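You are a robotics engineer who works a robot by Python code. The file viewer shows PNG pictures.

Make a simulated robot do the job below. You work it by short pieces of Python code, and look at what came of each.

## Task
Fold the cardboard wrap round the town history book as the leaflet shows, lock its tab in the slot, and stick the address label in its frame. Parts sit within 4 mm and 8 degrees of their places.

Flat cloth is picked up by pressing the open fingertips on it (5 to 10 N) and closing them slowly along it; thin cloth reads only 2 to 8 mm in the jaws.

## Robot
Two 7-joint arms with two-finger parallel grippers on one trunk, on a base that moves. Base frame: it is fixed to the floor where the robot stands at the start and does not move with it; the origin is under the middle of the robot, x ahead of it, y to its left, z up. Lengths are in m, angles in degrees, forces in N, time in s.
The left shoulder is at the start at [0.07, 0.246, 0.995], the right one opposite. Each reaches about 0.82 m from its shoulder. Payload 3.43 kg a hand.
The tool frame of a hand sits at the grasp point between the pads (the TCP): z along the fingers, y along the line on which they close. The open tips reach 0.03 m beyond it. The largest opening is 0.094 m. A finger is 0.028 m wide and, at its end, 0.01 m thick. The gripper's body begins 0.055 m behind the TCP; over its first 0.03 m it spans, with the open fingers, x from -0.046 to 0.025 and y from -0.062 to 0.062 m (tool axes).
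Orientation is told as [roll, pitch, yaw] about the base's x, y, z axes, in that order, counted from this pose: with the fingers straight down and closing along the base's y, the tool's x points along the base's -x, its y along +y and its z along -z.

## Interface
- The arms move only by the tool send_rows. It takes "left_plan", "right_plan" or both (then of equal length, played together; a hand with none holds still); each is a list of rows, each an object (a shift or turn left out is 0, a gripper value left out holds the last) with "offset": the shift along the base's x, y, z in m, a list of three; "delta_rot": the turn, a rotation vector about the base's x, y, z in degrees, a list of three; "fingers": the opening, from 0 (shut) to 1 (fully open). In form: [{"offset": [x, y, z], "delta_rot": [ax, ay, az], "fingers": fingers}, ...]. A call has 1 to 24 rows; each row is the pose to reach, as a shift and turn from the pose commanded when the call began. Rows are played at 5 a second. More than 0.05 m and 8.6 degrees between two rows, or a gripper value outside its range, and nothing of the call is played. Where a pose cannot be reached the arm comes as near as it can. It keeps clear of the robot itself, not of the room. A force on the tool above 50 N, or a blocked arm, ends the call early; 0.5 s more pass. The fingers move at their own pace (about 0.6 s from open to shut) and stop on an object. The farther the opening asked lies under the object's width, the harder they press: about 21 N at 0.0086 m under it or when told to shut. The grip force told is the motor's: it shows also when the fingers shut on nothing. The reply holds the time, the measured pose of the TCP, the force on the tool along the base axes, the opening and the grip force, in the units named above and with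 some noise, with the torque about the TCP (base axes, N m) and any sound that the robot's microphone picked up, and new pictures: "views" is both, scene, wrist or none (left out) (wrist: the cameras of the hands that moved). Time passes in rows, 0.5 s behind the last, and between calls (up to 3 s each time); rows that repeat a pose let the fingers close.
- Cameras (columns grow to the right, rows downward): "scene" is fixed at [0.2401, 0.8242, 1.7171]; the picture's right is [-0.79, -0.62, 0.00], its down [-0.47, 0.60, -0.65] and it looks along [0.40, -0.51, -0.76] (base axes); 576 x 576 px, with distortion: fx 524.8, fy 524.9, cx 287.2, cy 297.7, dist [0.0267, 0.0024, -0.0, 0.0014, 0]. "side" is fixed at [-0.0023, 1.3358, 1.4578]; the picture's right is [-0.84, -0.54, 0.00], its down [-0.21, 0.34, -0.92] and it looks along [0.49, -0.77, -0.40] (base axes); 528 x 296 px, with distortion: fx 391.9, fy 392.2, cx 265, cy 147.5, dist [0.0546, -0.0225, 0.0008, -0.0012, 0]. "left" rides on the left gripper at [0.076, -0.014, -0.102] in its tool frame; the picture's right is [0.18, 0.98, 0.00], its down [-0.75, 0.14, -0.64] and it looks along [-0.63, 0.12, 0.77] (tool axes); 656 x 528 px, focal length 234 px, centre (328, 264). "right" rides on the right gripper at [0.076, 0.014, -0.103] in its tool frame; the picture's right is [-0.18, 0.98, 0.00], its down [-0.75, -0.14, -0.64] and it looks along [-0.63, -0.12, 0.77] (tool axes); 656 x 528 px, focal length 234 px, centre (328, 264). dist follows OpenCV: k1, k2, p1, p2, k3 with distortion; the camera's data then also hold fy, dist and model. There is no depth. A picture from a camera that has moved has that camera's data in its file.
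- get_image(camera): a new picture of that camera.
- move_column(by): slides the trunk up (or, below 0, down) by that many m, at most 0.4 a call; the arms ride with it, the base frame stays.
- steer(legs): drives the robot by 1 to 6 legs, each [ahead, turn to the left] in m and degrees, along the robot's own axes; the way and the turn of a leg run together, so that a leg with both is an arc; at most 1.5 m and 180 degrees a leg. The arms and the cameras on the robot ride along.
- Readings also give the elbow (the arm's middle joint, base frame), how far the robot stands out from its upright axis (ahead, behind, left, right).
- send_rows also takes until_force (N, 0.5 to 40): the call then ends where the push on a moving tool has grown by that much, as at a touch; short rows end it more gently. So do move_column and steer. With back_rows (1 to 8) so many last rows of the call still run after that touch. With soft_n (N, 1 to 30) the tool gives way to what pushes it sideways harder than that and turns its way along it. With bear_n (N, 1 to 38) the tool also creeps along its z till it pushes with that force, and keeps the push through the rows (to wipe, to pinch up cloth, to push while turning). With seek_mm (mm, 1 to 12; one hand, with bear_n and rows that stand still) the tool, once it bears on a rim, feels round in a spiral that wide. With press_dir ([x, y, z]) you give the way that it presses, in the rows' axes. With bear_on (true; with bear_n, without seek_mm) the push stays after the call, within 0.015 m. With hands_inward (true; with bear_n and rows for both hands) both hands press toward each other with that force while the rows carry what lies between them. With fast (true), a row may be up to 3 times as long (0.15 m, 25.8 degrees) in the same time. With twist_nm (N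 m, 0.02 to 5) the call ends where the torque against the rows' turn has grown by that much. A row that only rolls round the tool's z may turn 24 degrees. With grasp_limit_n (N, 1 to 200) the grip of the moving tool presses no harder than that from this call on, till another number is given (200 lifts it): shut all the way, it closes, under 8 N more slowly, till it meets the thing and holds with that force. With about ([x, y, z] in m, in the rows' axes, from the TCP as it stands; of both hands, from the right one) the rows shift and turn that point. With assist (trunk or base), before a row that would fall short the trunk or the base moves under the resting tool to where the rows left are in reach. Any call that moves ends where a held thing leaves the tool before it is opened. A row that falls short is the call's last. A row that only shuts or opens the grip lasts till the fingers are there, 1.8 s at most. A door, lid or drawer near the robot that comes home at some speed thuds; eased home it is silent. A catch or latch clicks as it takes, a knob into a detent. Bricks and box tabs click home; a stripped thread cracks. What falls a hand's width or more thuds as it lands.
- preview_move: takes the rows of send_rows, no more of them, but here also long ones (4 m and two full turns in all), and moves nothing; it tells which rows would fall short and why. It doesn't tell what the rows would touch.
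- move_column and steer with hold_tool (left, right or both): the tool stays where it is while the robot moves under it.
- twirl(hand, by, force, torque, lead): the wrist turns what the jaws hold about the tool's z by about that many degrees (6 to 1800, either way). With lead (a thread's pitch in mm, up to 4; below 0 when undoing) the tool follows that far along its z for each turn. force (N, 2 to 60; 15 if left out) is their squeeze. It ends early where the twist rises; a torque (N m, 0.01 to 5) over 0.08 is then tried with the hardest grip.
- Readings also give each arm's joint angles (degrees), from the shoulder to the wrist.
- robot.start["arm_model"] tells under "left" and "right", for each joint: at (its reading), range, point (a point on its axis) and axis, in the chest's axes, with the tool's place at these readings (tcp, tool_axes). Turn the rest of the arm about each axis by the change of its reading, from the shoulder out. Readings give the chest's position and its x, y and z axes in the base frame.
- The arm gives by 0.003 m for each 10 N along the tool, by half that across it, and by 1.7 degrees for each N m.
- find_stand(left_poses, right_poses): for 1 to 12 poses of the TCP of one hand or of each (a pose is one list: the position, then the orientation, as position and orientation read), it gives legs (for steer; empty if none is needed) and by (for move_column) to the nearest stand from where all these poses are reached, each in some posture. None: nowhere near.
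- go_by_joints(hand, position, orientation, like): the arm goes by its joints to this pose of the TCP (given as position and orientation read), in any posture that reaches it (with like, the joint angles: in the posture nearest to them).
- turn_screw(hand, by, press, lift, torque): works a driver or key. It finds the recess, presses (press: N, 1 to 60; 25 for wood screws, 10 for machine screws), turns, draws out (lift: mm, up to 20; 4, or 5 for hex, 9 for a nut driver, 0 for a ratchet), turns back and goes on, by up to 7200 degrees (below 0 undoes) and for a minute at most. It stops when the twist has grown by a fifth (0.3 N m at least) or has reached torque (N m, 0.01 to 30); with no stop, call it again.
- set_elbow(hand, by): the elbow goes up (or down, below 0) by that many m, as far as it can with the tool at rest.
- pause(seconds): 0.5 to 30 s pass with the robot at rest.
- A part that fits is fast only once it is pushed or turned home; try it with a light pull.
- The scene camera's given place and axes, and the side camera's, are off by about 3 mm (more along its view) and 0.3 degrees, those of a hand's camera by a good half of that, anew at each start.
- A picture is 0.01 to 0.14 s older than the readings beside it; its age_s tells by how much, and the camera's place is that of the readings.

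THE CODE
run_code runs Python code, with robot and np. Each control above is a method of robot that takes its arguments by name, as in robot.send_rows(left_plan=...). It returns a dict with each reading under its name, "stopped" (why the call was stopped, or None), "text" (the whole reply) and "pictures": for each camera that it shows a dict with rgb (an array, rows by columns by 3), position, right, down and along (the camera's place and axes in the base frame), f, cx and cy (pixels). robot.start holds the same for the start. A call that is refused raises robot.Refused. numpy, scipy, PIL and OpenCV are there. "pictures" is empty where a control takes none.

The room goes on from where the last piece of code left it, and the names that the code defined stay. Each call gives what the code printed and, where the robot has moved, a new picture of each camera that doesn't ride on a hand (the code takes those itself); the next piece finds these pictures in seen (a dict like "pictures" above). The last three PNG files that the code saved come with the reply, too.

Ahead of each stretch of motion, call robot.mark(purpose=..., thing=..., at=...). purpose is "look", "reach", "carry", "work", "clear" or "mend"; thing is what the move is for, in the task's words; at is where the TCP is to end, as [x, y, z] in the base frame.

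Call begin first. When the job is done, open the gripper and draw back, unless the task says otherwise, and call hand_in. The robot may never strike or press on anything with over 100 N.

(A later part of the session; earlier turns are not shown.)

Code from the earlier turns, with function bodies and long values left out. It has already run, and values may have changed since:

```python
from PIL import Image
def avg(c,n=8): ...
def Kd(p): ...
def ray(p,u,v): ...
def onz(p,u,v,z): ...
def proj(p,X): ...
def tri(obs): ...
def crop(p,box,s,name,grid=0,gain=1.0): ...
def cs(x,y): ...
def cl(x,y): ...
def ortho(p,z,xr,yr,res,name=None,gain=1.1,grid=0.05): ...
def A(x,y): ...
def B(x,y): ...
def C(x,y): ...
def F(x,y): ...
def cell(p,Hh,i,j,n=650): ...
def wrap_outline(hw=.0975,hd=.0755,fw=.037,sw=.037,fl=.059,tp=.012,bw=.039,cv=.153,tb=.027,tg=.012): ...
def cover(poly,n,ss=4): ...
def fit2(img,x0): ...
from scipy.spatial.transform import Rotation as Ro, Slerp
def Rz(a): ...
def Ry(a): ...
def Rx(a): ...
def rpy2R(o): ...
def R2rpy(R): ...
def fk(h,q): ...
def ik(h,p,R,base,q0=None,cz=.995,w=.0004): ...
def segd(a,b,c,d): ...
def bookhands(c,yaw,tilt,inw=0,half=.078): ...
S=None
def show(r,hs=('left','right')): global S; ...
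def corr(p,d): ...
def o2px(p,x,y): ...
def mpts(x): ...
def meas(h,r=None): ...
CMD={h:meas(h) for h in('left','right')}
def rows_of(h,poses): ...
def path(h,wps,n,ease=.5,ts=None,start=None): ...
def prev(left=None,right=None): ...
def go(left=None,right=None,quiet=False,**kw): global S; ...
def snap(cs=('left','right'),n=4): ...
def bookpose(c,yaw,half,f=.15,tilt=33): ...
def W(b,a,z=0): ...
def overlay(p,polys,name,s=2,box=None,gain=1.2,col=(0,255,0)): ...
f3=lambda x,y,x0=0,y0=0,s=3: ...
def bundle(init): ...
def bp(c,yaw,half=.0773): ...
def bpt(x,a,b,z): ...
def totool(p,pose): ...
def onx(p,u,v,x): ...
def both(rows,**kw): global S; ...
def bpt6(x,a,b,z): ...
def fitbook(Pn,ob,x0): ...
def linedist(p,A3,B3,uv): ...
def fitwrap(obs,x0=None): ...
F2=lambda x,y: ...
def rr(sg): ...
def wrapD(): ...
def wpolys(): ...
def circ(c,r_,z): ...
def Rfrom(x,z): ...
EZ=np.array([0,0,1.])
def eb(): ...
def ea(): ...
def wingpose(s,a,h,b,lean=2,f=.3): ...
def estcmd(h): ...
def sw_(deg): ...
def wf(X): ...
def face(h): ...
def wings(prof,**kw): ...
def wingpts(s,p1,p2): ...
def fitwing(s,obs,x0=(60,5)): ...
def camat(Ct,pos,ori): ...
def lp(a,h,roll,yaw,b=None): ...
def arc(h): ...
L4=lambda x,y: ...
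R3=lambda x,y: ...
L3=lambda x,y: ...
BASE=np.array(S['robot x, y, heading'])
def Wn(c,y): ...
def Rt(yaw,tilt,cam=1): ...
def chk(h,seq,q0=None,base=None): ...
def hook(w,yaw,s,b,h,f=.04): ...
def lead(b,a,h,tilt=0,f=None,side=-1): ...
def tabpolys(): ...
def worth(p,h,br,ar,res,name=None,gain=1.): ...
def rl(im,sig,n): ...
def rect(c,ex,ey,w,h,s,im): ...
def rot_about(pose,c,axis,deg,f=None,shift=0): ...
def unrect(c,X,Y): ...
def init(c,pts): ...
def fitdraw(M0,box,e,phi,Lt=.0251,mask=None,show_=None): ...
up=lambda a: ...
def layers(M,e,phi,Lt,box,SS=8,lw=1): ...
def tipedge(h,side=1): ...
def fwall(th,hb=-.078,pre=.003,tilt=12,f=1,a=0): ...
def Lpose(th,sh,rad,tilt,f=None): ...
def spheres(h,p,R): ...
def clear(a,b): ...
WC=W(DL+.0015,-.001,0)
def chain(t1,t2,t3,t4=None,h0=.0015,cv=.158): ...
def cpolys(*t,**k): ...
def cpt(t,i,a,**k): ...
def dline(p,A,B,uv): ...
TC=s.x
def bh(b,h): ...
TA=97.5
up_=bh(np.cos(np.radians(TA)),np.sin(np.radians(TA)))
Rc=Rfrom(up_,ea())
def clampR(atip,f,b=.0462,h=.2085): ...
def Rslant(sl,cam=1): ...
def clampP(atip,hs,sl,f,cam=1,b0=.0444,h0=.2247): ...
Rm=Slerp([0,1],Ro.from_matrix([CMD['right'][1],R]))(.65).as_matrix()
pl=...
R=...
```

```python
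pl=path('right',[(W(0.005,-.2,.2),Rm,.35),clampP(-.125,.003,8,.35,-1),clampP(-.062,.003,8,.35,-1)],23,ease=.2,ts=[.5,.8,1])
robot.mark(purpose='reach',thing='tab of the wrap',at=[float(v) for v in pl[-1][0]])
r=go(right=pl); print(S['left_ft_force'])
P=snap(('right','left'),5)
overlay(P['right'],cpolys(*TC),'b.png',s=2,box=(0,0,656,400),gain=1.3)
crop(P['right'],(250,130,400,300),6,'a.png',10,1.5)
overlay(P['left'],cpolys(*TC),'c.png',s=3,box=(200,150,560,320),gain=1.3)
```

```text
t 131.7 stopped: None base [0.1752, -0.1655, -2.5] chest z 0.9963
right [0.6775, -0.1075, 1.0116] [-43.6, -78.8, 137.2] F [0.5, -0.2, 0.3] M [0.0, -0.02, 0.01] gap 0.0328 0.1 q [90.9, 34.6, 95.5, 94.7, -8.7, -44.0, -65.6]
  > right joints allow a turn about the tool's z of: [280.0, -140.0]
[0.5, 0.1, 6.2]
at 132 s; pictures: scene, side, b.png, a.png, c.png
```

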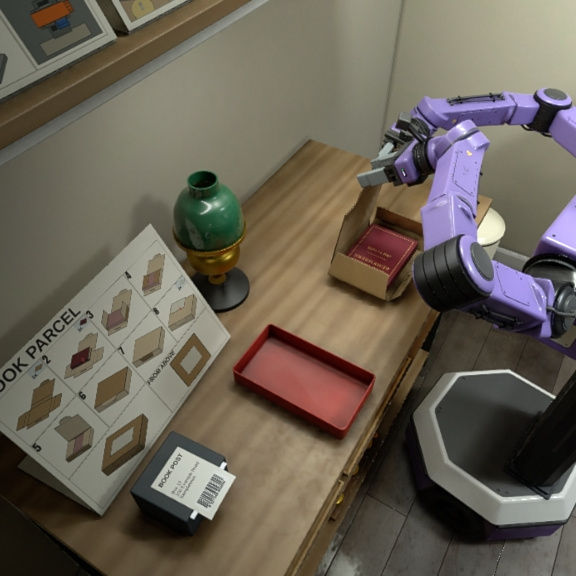

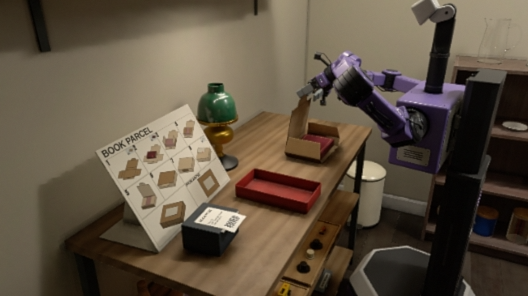

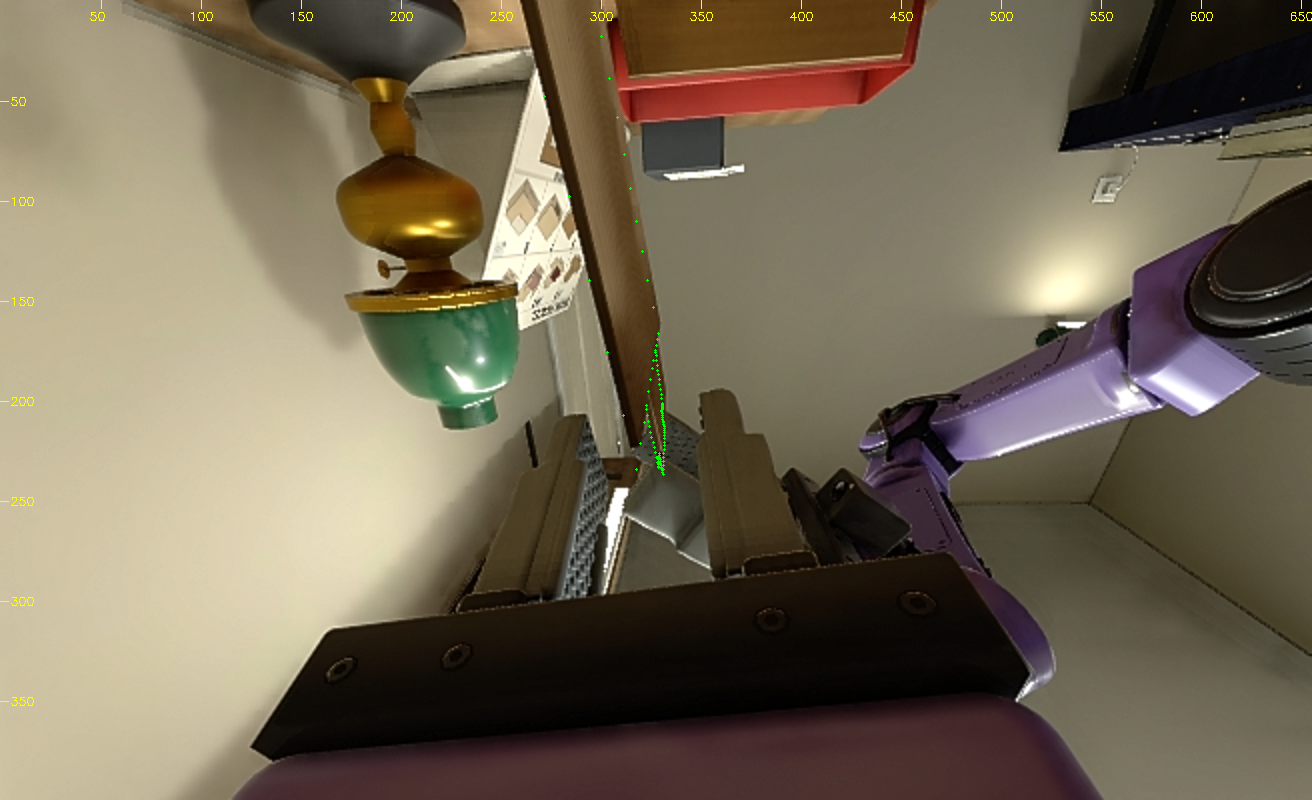

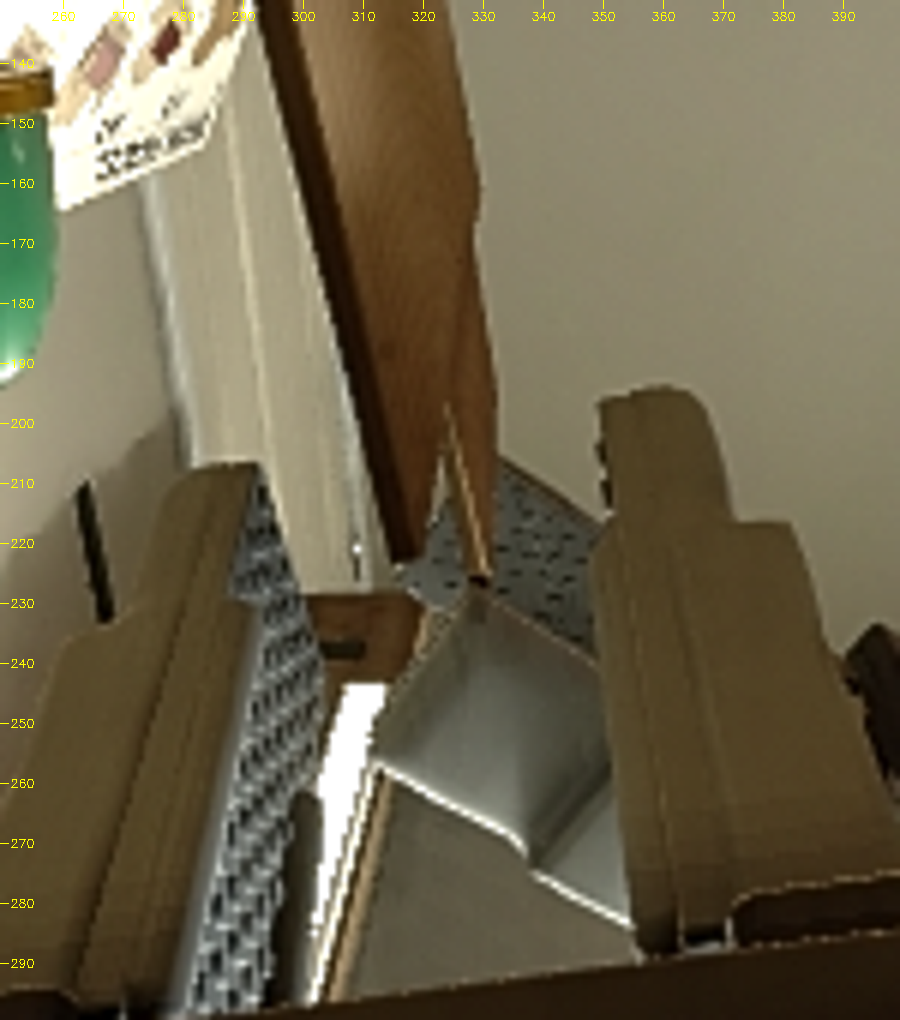

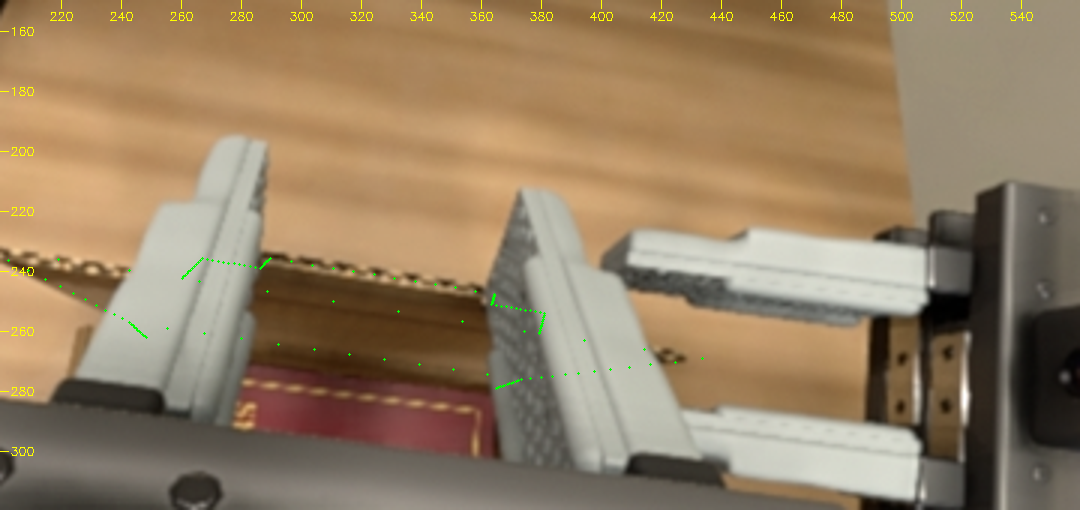

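```python
print(proj(P['right'],[cpt(TC,3,-.04),cpt(TC,2,-.096),cpt(TC,2,-.048)]),f3(479,582,250,130,6),f3(405,561,250,130,6),f3(446,400,250,130,6))
def ona(p,uv,a):
    o,r=ray(p,*uv); return wf(o+r*(a-(o-WC)@ea())/(r@ea()))
print('shoulder',ona(P['right'],f3(479,582,250,130,6),-.04),'cover corner',ona(P['right'],f3(405,561,250,130,6),-.096),'tab root',ona(P['right'],f3(446,400,250,130,6),-.048))
print('L corner',ona(P['right'],f3(482,592,250,130,6),-.027),face('left'))
p,R=meas('right'); g=S['right_finger_gap']/2
print(proj(P['right'],[p+R@[.014,-g,.03],p+R@[.014,g,.03]]),f3(257,463,250,130,6),f3(599,398,250,130,6), wf(p+R@[-.014,0,.03]))
p,R=meas('left'); print(proj(P['right'],[p+R@[-.014,.0255,.03],p+R@[.014,.0255,.03],p+R@[.014,.0355,.03]]),wf(p+R@[-.014,.0255,.03]))
```

```text
[[328.36420075 232.95057843]
 [317.58715715 234.03988118]
 [322.29966125 204.02115471]] [329.33333333 226.5       ] [317. 223.] [323.83333333 196.16666667]
shoulder [ 0.0434 -0.04    0.2195] cover corner [ 0.0469 -0.096   0.1936] tab root [ 0.0457 -0.048   0.1943]
L corner [ 0.0437 -0.027   0.2265] [0.0466 0.0008 0.227 ]
[[291.89501415 209.48092377]
 [345.8869915  199.91774503]] [292.33333333 206.66666667] [349.33333333 195.83333333] [ 0.0442 -0.0636  0.2211]
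[[326.25964053 227.89354945]
 [309.00958321 252.45581771]
 [307.82970229 258.28382943]] [ 0.0467 -0.0247  0.2271]
at 132 s; pictures: none, as the robot has not moved
```

```python
a=clampP(-.030,.0045,8,.25,-1)
pl=path('right',[a],4,ease=.8)+[a[:2]+(0,)]*3
robot.mark(purpose='reach',thing='tab of the wrap',at=[float(v) for v in a[0]])
r=go(right=pl,grasp_limit_n=200); print(S['left_ft_force'],face('left'))
p,R=meas('right'); print(wf(p+R@[-.014,0,.03]))
P=snap(('right','left'),5); PT0=P
crop(P['right'],(250,130,400,300),5,'a.png',10,1.5)
crop(P['left'],(260,190,440,300),6,'c.png',10,1.2)
```

```text
t 133.8 stopped: None base [0.1752, -0.1655, -2.5] chest z 0.9963
right [0.6761, -0.0729, 1.0094] [-43.3, -78.8, 137.0] F [-0.5, 0.7, -0.7] M [-0.05, 0.06, 0.04] gap 0.0025 21.0 q [91.6, 29.6, 94.5, 92.5, -10.0, -40.7, -66.0]
  > right joints allow a turn about the tool's z of: [280.0, -140.0]
[0.3, -0.3, 7.1] [0.0467 0.0008 0.2272]
[ 0.0454 -0.029   0.2189]
at 134 s; pictures: scene, side, a.png, c.png
```

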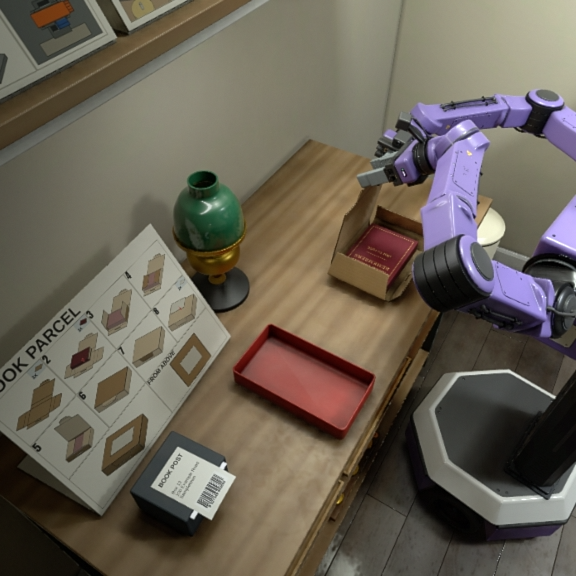

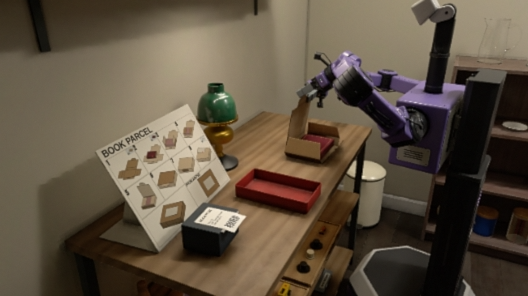

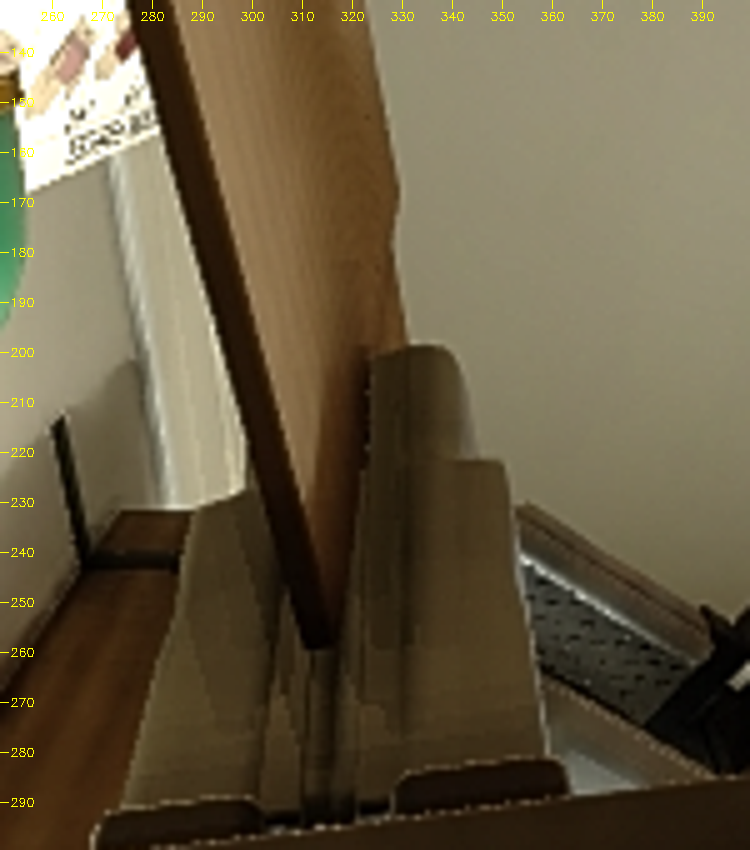

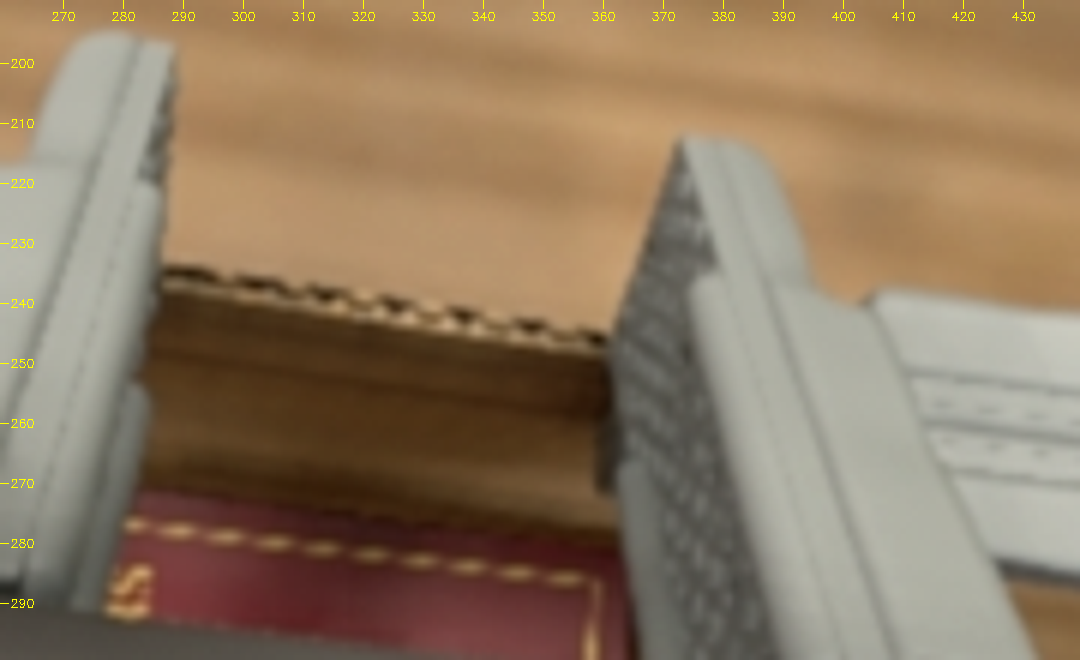

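```python
p0,R0_=CMD['left']
pl=[(p0+bh(-d,.0005*min(1,d/.003)),R0_,None) for d in(.002,.004,.006,.008,.008,.008)]
robot.mark(purpose='work',thing='tab of the wrap',at=[float(v) for v in pl[-1][0]])
r=go(left=pl,until_force=9); print(S['right_ft_force'],S['right_moment'],face('left'))
p,R=meas('right'); print(wf(p+R@[-.014,0,.03]))
P=snap(('right','left'),5)
a=crop(PT0['left'],(260,190,440,300),6,'c.png',10,1.2); b=crop(P['left'],(260,190,440,300),6,'c.png',10,1.2)
Image.fromarray(np.vstack([a,b])).save('c.png')
crop(P['right'],(250,130,400,300),5,'a.png',10,1.5)
```

```text
t 135.2 stopped: None base [0.1752, -0.1655, -2.5] chest z 0.9963
left [0.6505, -0.0129, 1.0581] [0.2, 54.6, -175.3] F [8.7, 0.2, 4.9] M [-0.04, -0.29, -0.03] gap 0.0509 11.7 q [155.3, 50.2, 60.1, 131.5, -73.7, -89.2, -68.3]
  > left joints allow a turn about the tool's z of: [100.0, -240.0]
[-7.0, 0.0, -0.4] [-0.05, -0.13, 0.15] [0.0419 0.0011 0.2293]
[ 0.0426 -0.0311  0.2192]
at 135 s; pictures: scene, side, c.png, a.png
```

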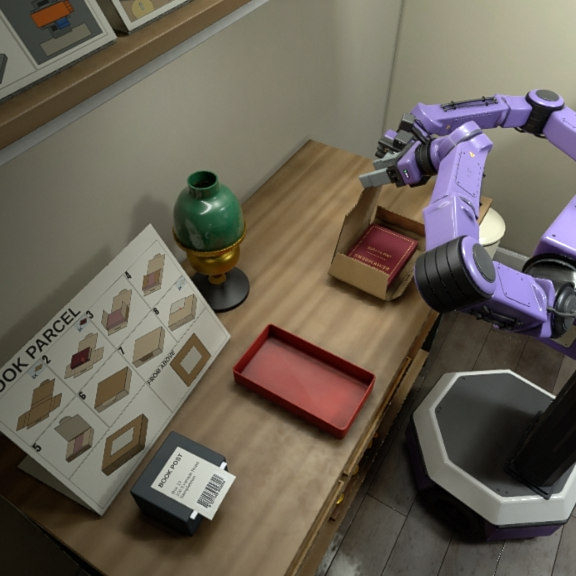

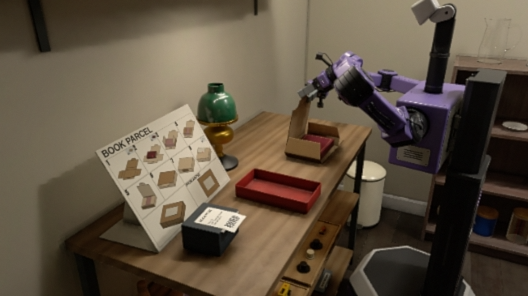

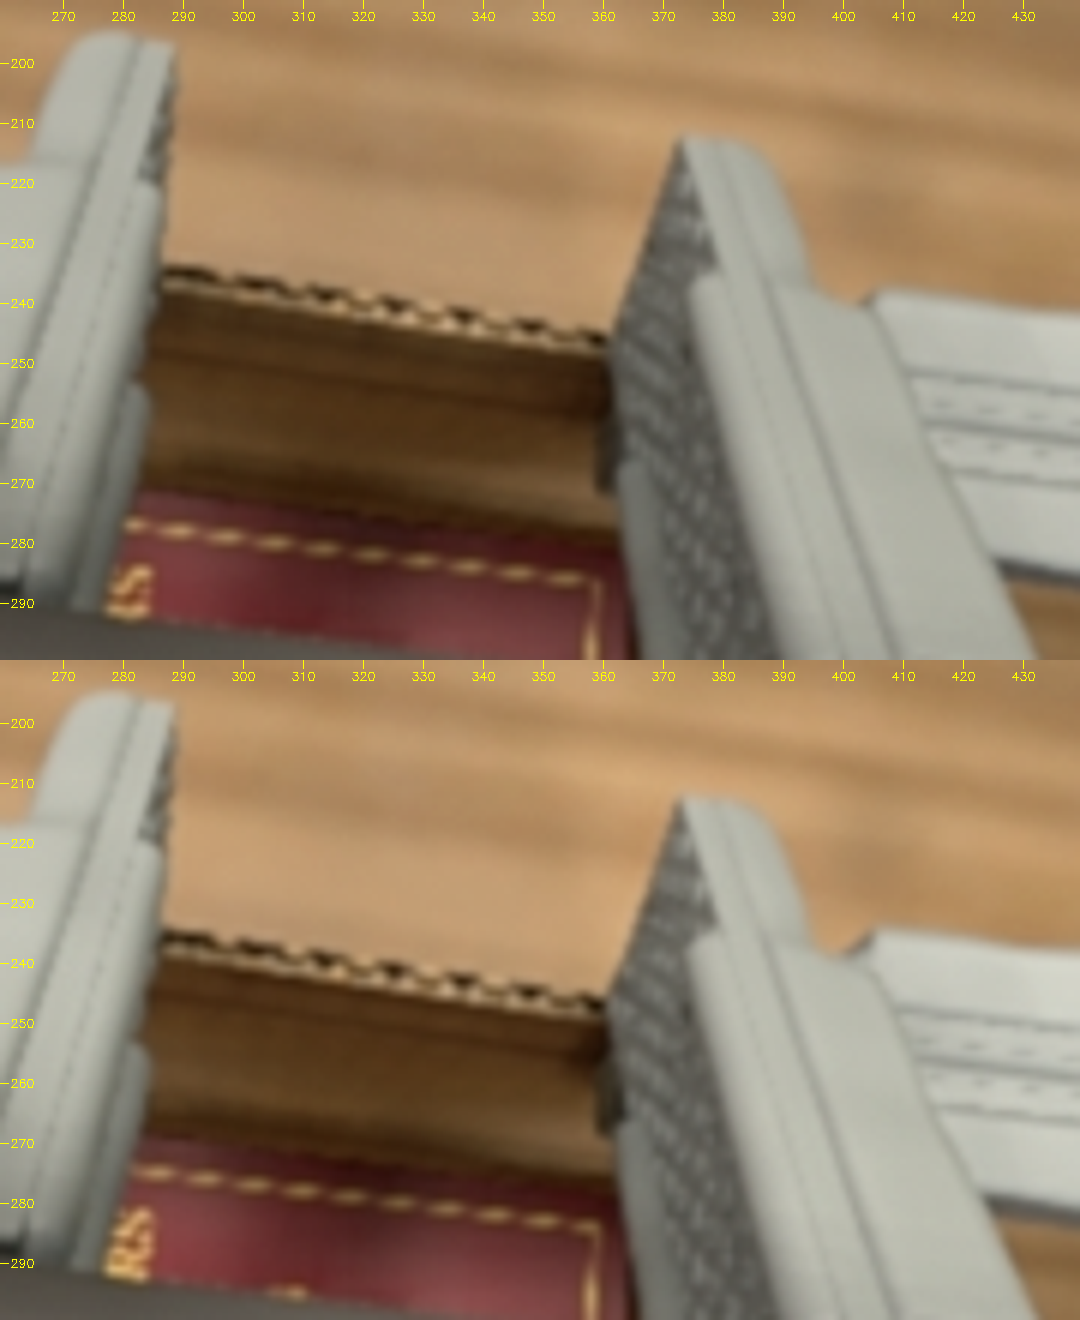

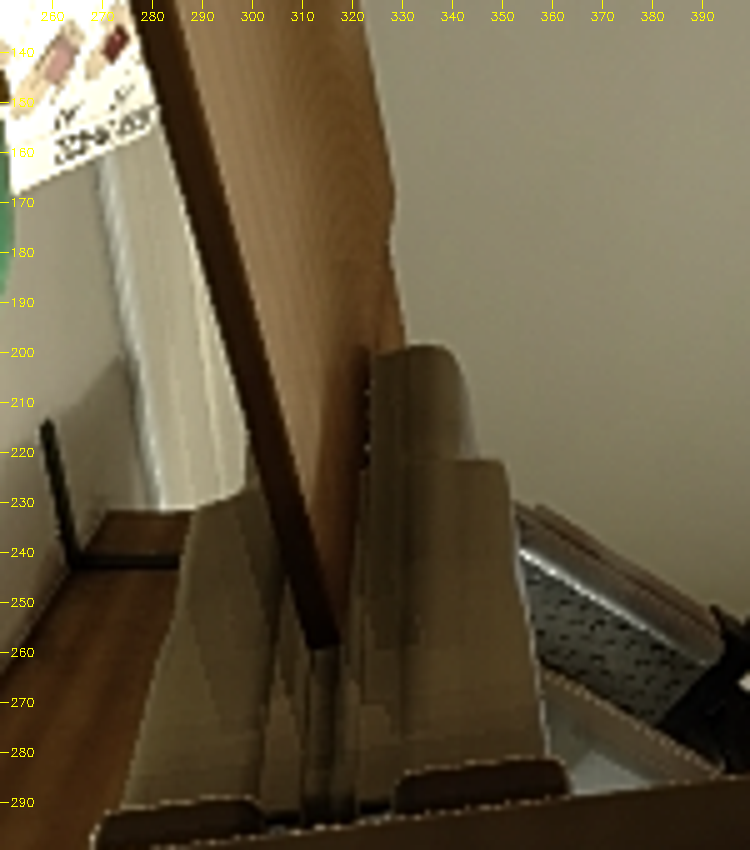

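```python
print(S['right_finger_gap'],S['right_orientation'],np.degrees(Ro.from_matrix(meas('right')[1]@CMD['right'][1].T).as_rotvec()).round(2))
for Q in(PT0,P):
    col=Q['left']['rgb'].astype(float).mean(2)
    print([int(np.mean([np.interp(v+(u-325)*.15,np.arange(528),col[:,u]) for u in range(295,352)])) for v in range(236,280)])
```

```text
0.0025 [-44.3, -78.6, 138.4] [-0.18 -0.45  0.34]
[119, 119, 116, 100, 76, 75, 94, 91, 62, 42, 40, 38, 36, 37, 40, 41, 41, 39, 35, 36, 40, 41, 42, 43, 43, 44, 44, 45, 47, 50, 53, 53, 51, 47, 43, 39, 34, 30, 30, 30, 28, 29, 33, 35]
[124, 123, 124, 120, 100, 76, 77, 95, 91, 57, 36, 39, 42, 42, 39, 37, 40, 43, 44, 44, 45, 46, 47, 48, 49, 51, 53, 54, 56, 56, 54, 49, 44, 39, 34, 31, 31, 31, 29, 29, 31, 33, 38, 54]
at 135 s; pictures: none, as the robot has not moved
```

```python
p0,R0_=CMD['left']
pl=[(p0+bh(*d),R0_,None) for d in((-.0015,-.0002),(-.003,-.0008),(-.0042,-.0016),(-.005,-.0024),(-.005,-.0024))]
r=go(left=pl,until_force=7); print(S['right_ft_force'],S['right_moment'],face('left'),S['right_finger_gap'])
p,R=meas('right'); print(wf(p+R@[-.014,0,.03]))
P=snap(('right','left'),5)
crop(P['left'],(260,190,440,300),6,'c.png',10,1.2)
```

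```text
t 136.5 stopped: stopped in row 5 (left hand): the held thing left the tool; the commanded pose is now the measured one base [0.1752, -0.1655, -2.5] chest z 0.9938
left [0.6445, -0.0141, 1.0539] [0.2, 53.7, -175.3] F [0.5, 0.3, -0.2] M [0.02, 0.01, 0.0] gap 0.0375 0.1 q [154.8, 50.8, 61.2, 132.2, -72.5, -90.3, -67.8]
  > left joints allow a turn about the tool's z of: [110.0, -240.0]
  > stopped in row 5 (left hand): the held thing left the tool; the commanded pose is now the measured one
[0.2, 1.0, 0.8] [0.02, 0.05, 0.02] [0.0354 0.0003 0.2249] 0.0025
[ 0.0478 -0.0303  0.2209]
at 137 s; pictures: scene, side, c.png
```

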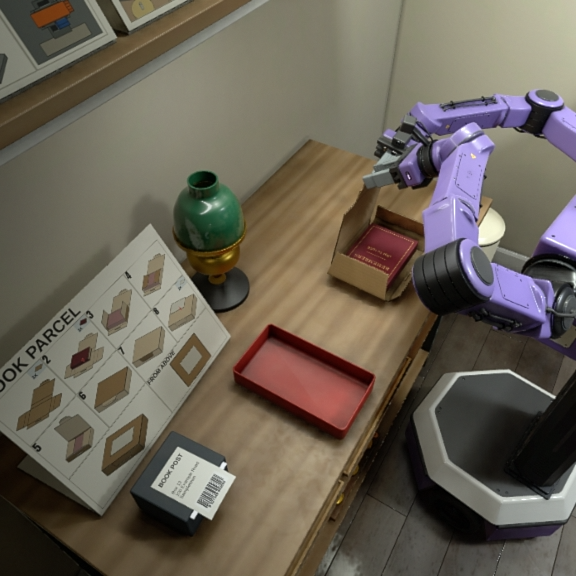

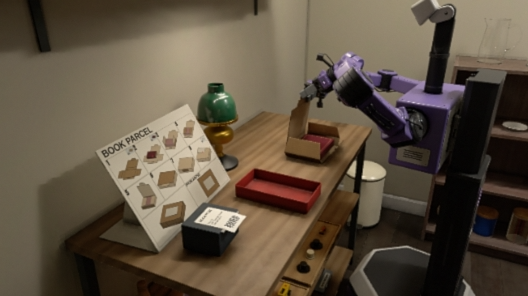

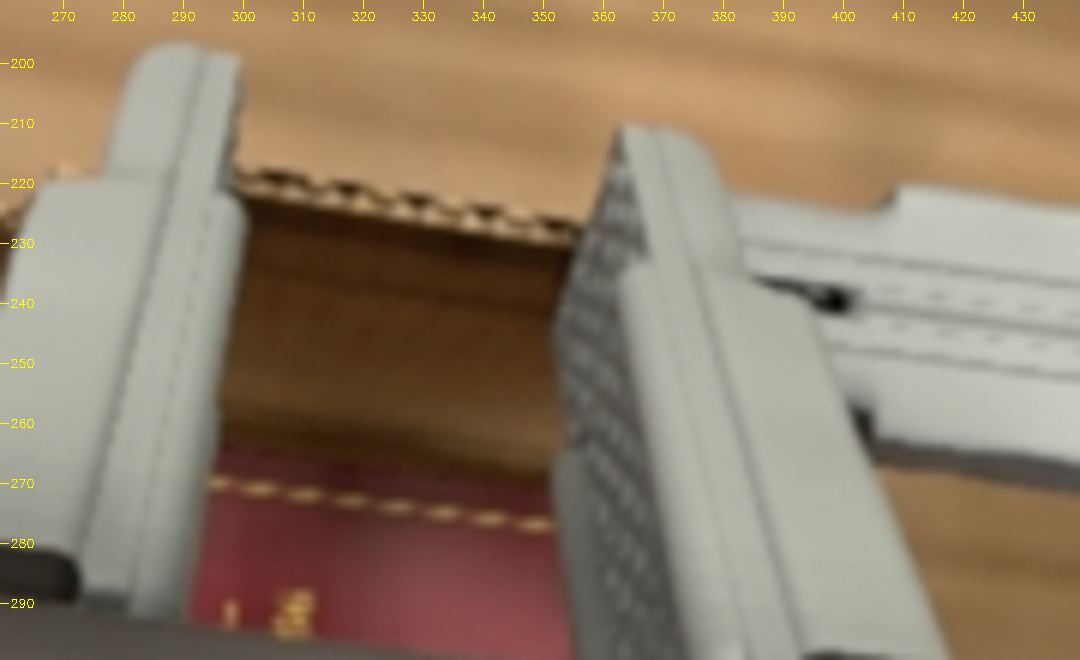

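```python
pl=path('left',[lead(.036,.001,.241,48,.15),lead(.053,.001,.243,37,.15),lead(.058,.001,.2295,30,.15)],8,ease=.5,ts=[.3,.65,1])
prev(left=pl)
robot.mark(purpose='mend',thing='tab of the wrap',at=[float(v) for v in pl[-1][0]])
r=go(left=pl); print(S['right_ft_force'],face('left'))
p,R=meas('right'); print(wf(p+R@[-.014,0,.03]))
P=snap(('left','scene'),8); PT1=P
crop(P['left'],(240,190,440,300),6,'c.png',10,1.3)
crop(P['scene'],(335,150,405,220),12,'a.png',10,1.2)
```

```text
preview: every row is in reach
t 138.6 stopped: None base [0.1752, -0.1655, -2.5] chest z 0.9938
left [0.6808, -0.0102, 1.0625] [-0.1, 30.0, -176.0] F [0.4, -0.4, 0.1] M [0.0, 0.0, 0.04] gap 0.0134 0.1 q [146.9, 43.9, 64.9, 108.5, -45.0, -98.3, -85.4]
  > left joints allow a turn about the tool's z of: [130.0, -270.0]
[0.5, 0.1, 1.5] [0.0589 0.0015 0.2295]
[ 0.0478 -0.0304  0.2209]
at 139 s; pictures: scene, side, c.png, a.png
```

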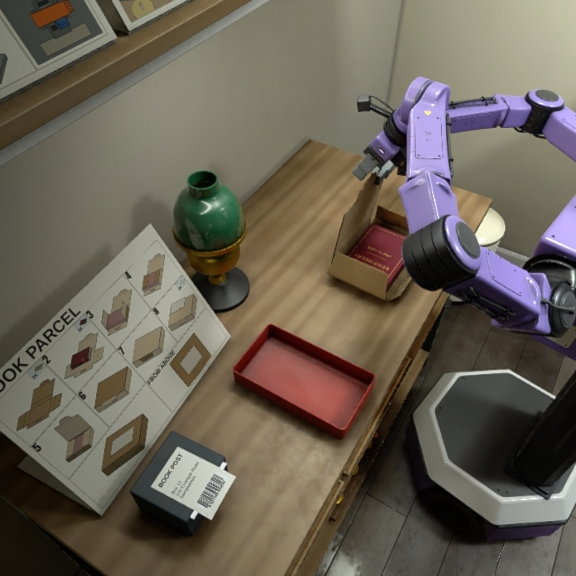

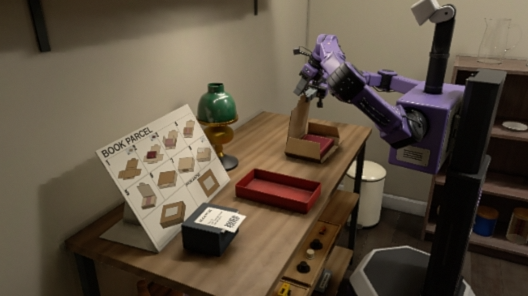

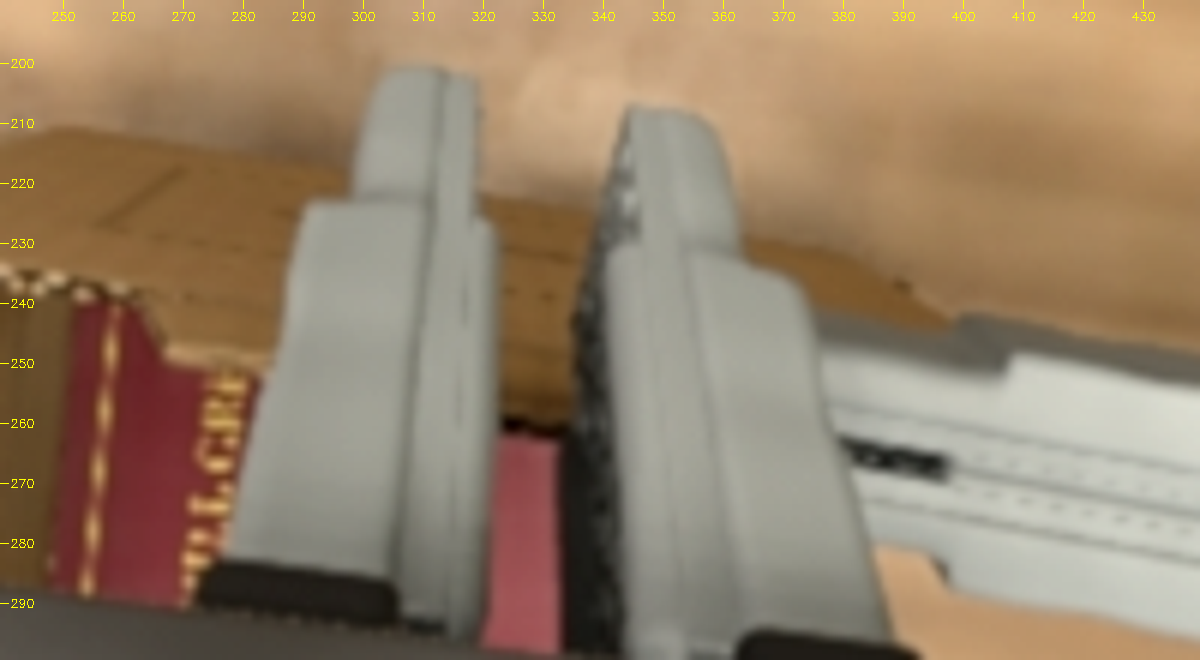

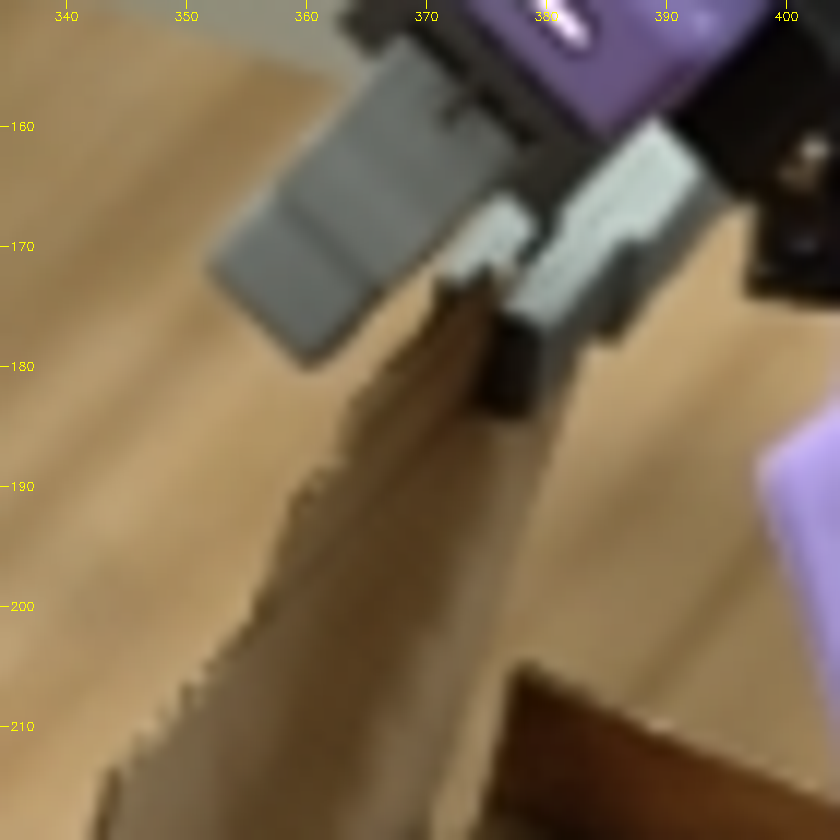

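```python
print(wf(onz(P['left'],328,260.5,1.032)),wf(onz(P['left'],275,249,1.022)))
pl=[lead(b,.001,h,30,None) for b,h in((.054,.2285),(.05,.2278),(.047,.2274),(.044,.227),(.041,.2267),(.038,.2264),(.035,.2262),(.033,.226),(.033,.226))]
robot.mark(purpose='work',thing='tab of the wrap',at=[float(v) for v in pl[-1][0]])
r=go(left=pl,until_force=15); print(S['right_ft_force'],S['right_moment'],face('left'),S['right_finger_gap'])
p,R=meas('right'); print(wf(p+R@[-.014,0,.03]))
P=snap(('left','scene','right'),8)
a=crop(PT1['left'],(240,190,440,300),6,'c.png',10,1.3); b=crop(P['left'],(240,190,440,300),6,'c.png',10,1.3)
Image.fromarray(np.vstack([a,b])).save('c.png')
crop(P['scene'],(335,150,405,220),12,'a.png',10,1.2)
crop(P['right'],(250,130,400,300),5,'b.png',10,1.5)
```

```text
[ 0.0463 -0.0012  0.232 ] [0.0475 0.0356 0.222 ]
t 140.6 stopped: None base [0.1752, -0.1655, -2.5] chest z 0.9938
left [0.6603, -0.0099, 1.0579] [-0.3, 30.9, -175.7] F [12.5, 2.0, 1.1] M [0.1, -0.43, 0.09] gap 0.0136 0.3 q [149.6, 45.5, 64.3, 113.3, -44.8, -98.4, -82.3]
  > left joints allow a turn about the tool's z of: [130.0, -270.0]
[-11.7, -2.1, 0.2] [0.04, -0.28, 0.35] [0.039  0.0035 0.225 ] 0.0026
[ 0.0424 -0.0304  0.2184]
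at 141 s; pictures: scene, side, c.png, a.png, b.png
```

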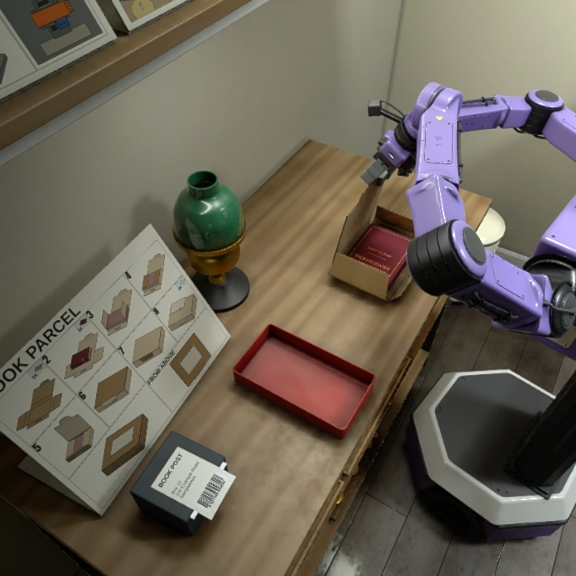

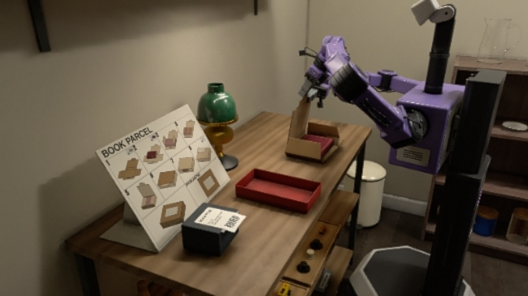

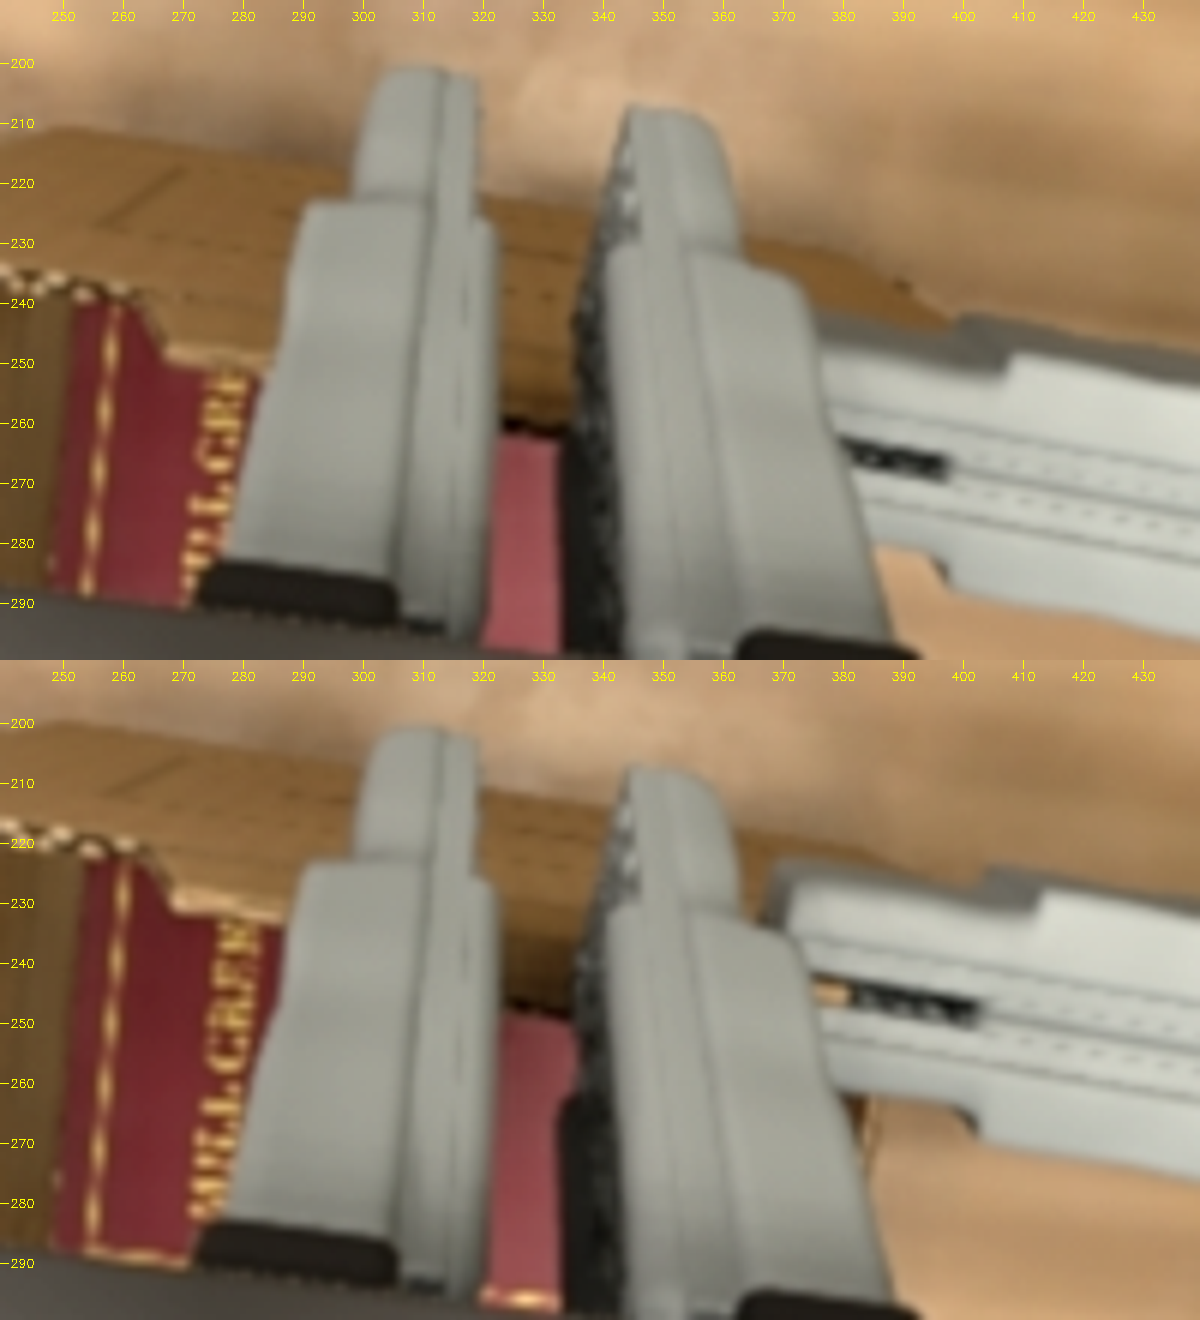

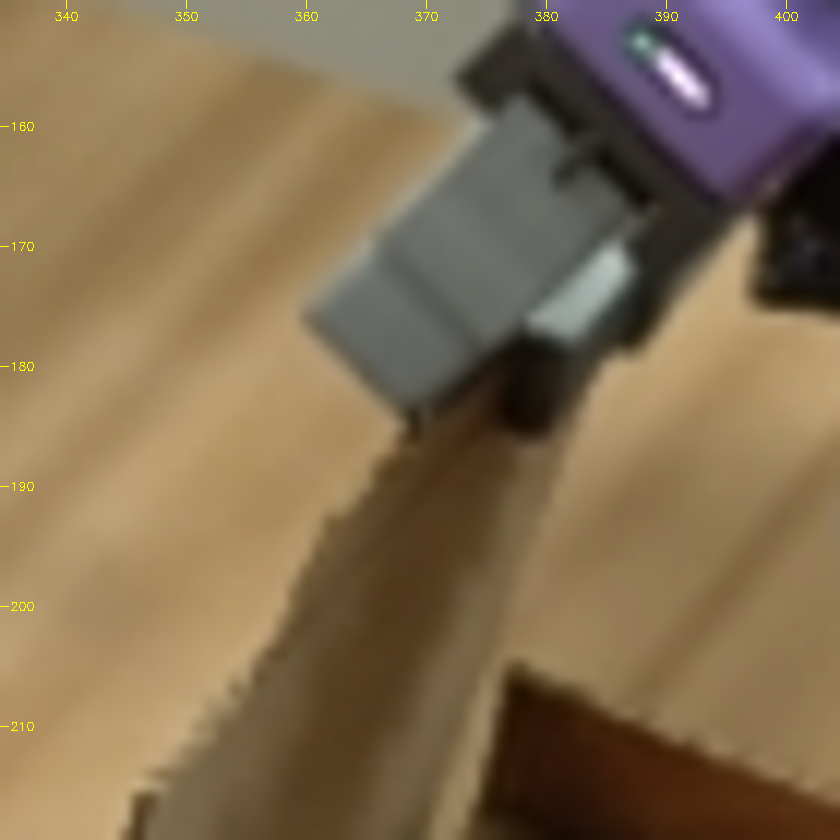

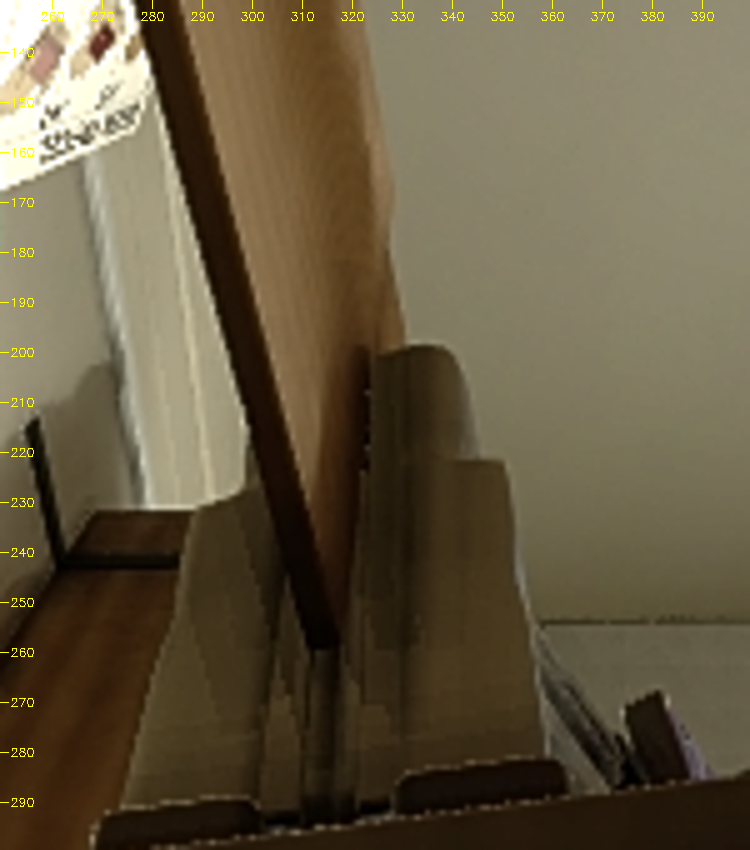

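```python
ROOT=np.array([.0478,.2225]); uu=np.array([-np.cos(np.radians(7.5)),-np.sin(np.radians(7.5))]); vv=np.array([-np.sin(np.radians(7.5)),np.cos(np.radians(7.5))])
def tw(u,v,tilt,side=-1,f=None):
    q=ROOT+u*uu+v*vv; return lead(q[0],.001,q[1],tilt,f,side)
def uvof(h='left',side=1):
    q=tipedge(h,side)[[0,2]]; p,R=meas('right'); r_=wf(p+R@[-.014,0,.03])[[0,2]]+[0,.0016]; return np.array([(q-r_)@uu,(q-r_)@vv]).round(4)
print(uvof(side=-1))
pl=[tw(.016,.0048,30),tw(.0172,.0035,30),tw(.018,.002,29),tw(.019,.0008,26),tw(.022,.0003,21),tw(.027,.0003,16),tw(.032,.0005,13),tw(.036,.0007,12),tw(.0375,.0007,12)]
r=go(left=pl); print(S['right_ft_force'],S['right_moment'],'near',uvof(side=-1),'far',uvof(),S['right_finger_gap'])
P=snap(('left','scene'),8)
crop(P['left'],(240,150,440,280),6,'c.png',10,1.3)
crop(P['scene'],(335,150,405,220),12,'a.png',10,1.2)
```

```text
[0.0027 0.0054]
t 142.8 stopped: None base [0.1752, -0.1655, -2.5] chest z 0.9937
left [0.6376, -0.0159, 1.0508] [0.5, 11.1, -175.8] F [-0.2, -0.1, 0.6] M [-0.02, -0.01, 0.0] gap 0.0138 0.1 q [147.8, 41.3, 62.9, 103.8, -21.5, -108.9, -84.8]
  > left joints allow a turn about the tool's z of: [130.0, -280.0]
[0.6, -0.6, 1.3] [0.06, -0.02, 0.18] near [0.0424 0.0025] far [0.0145 0.0042] 0.0025
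at 143 s; pictures: scene, side, c.png, a.png
```

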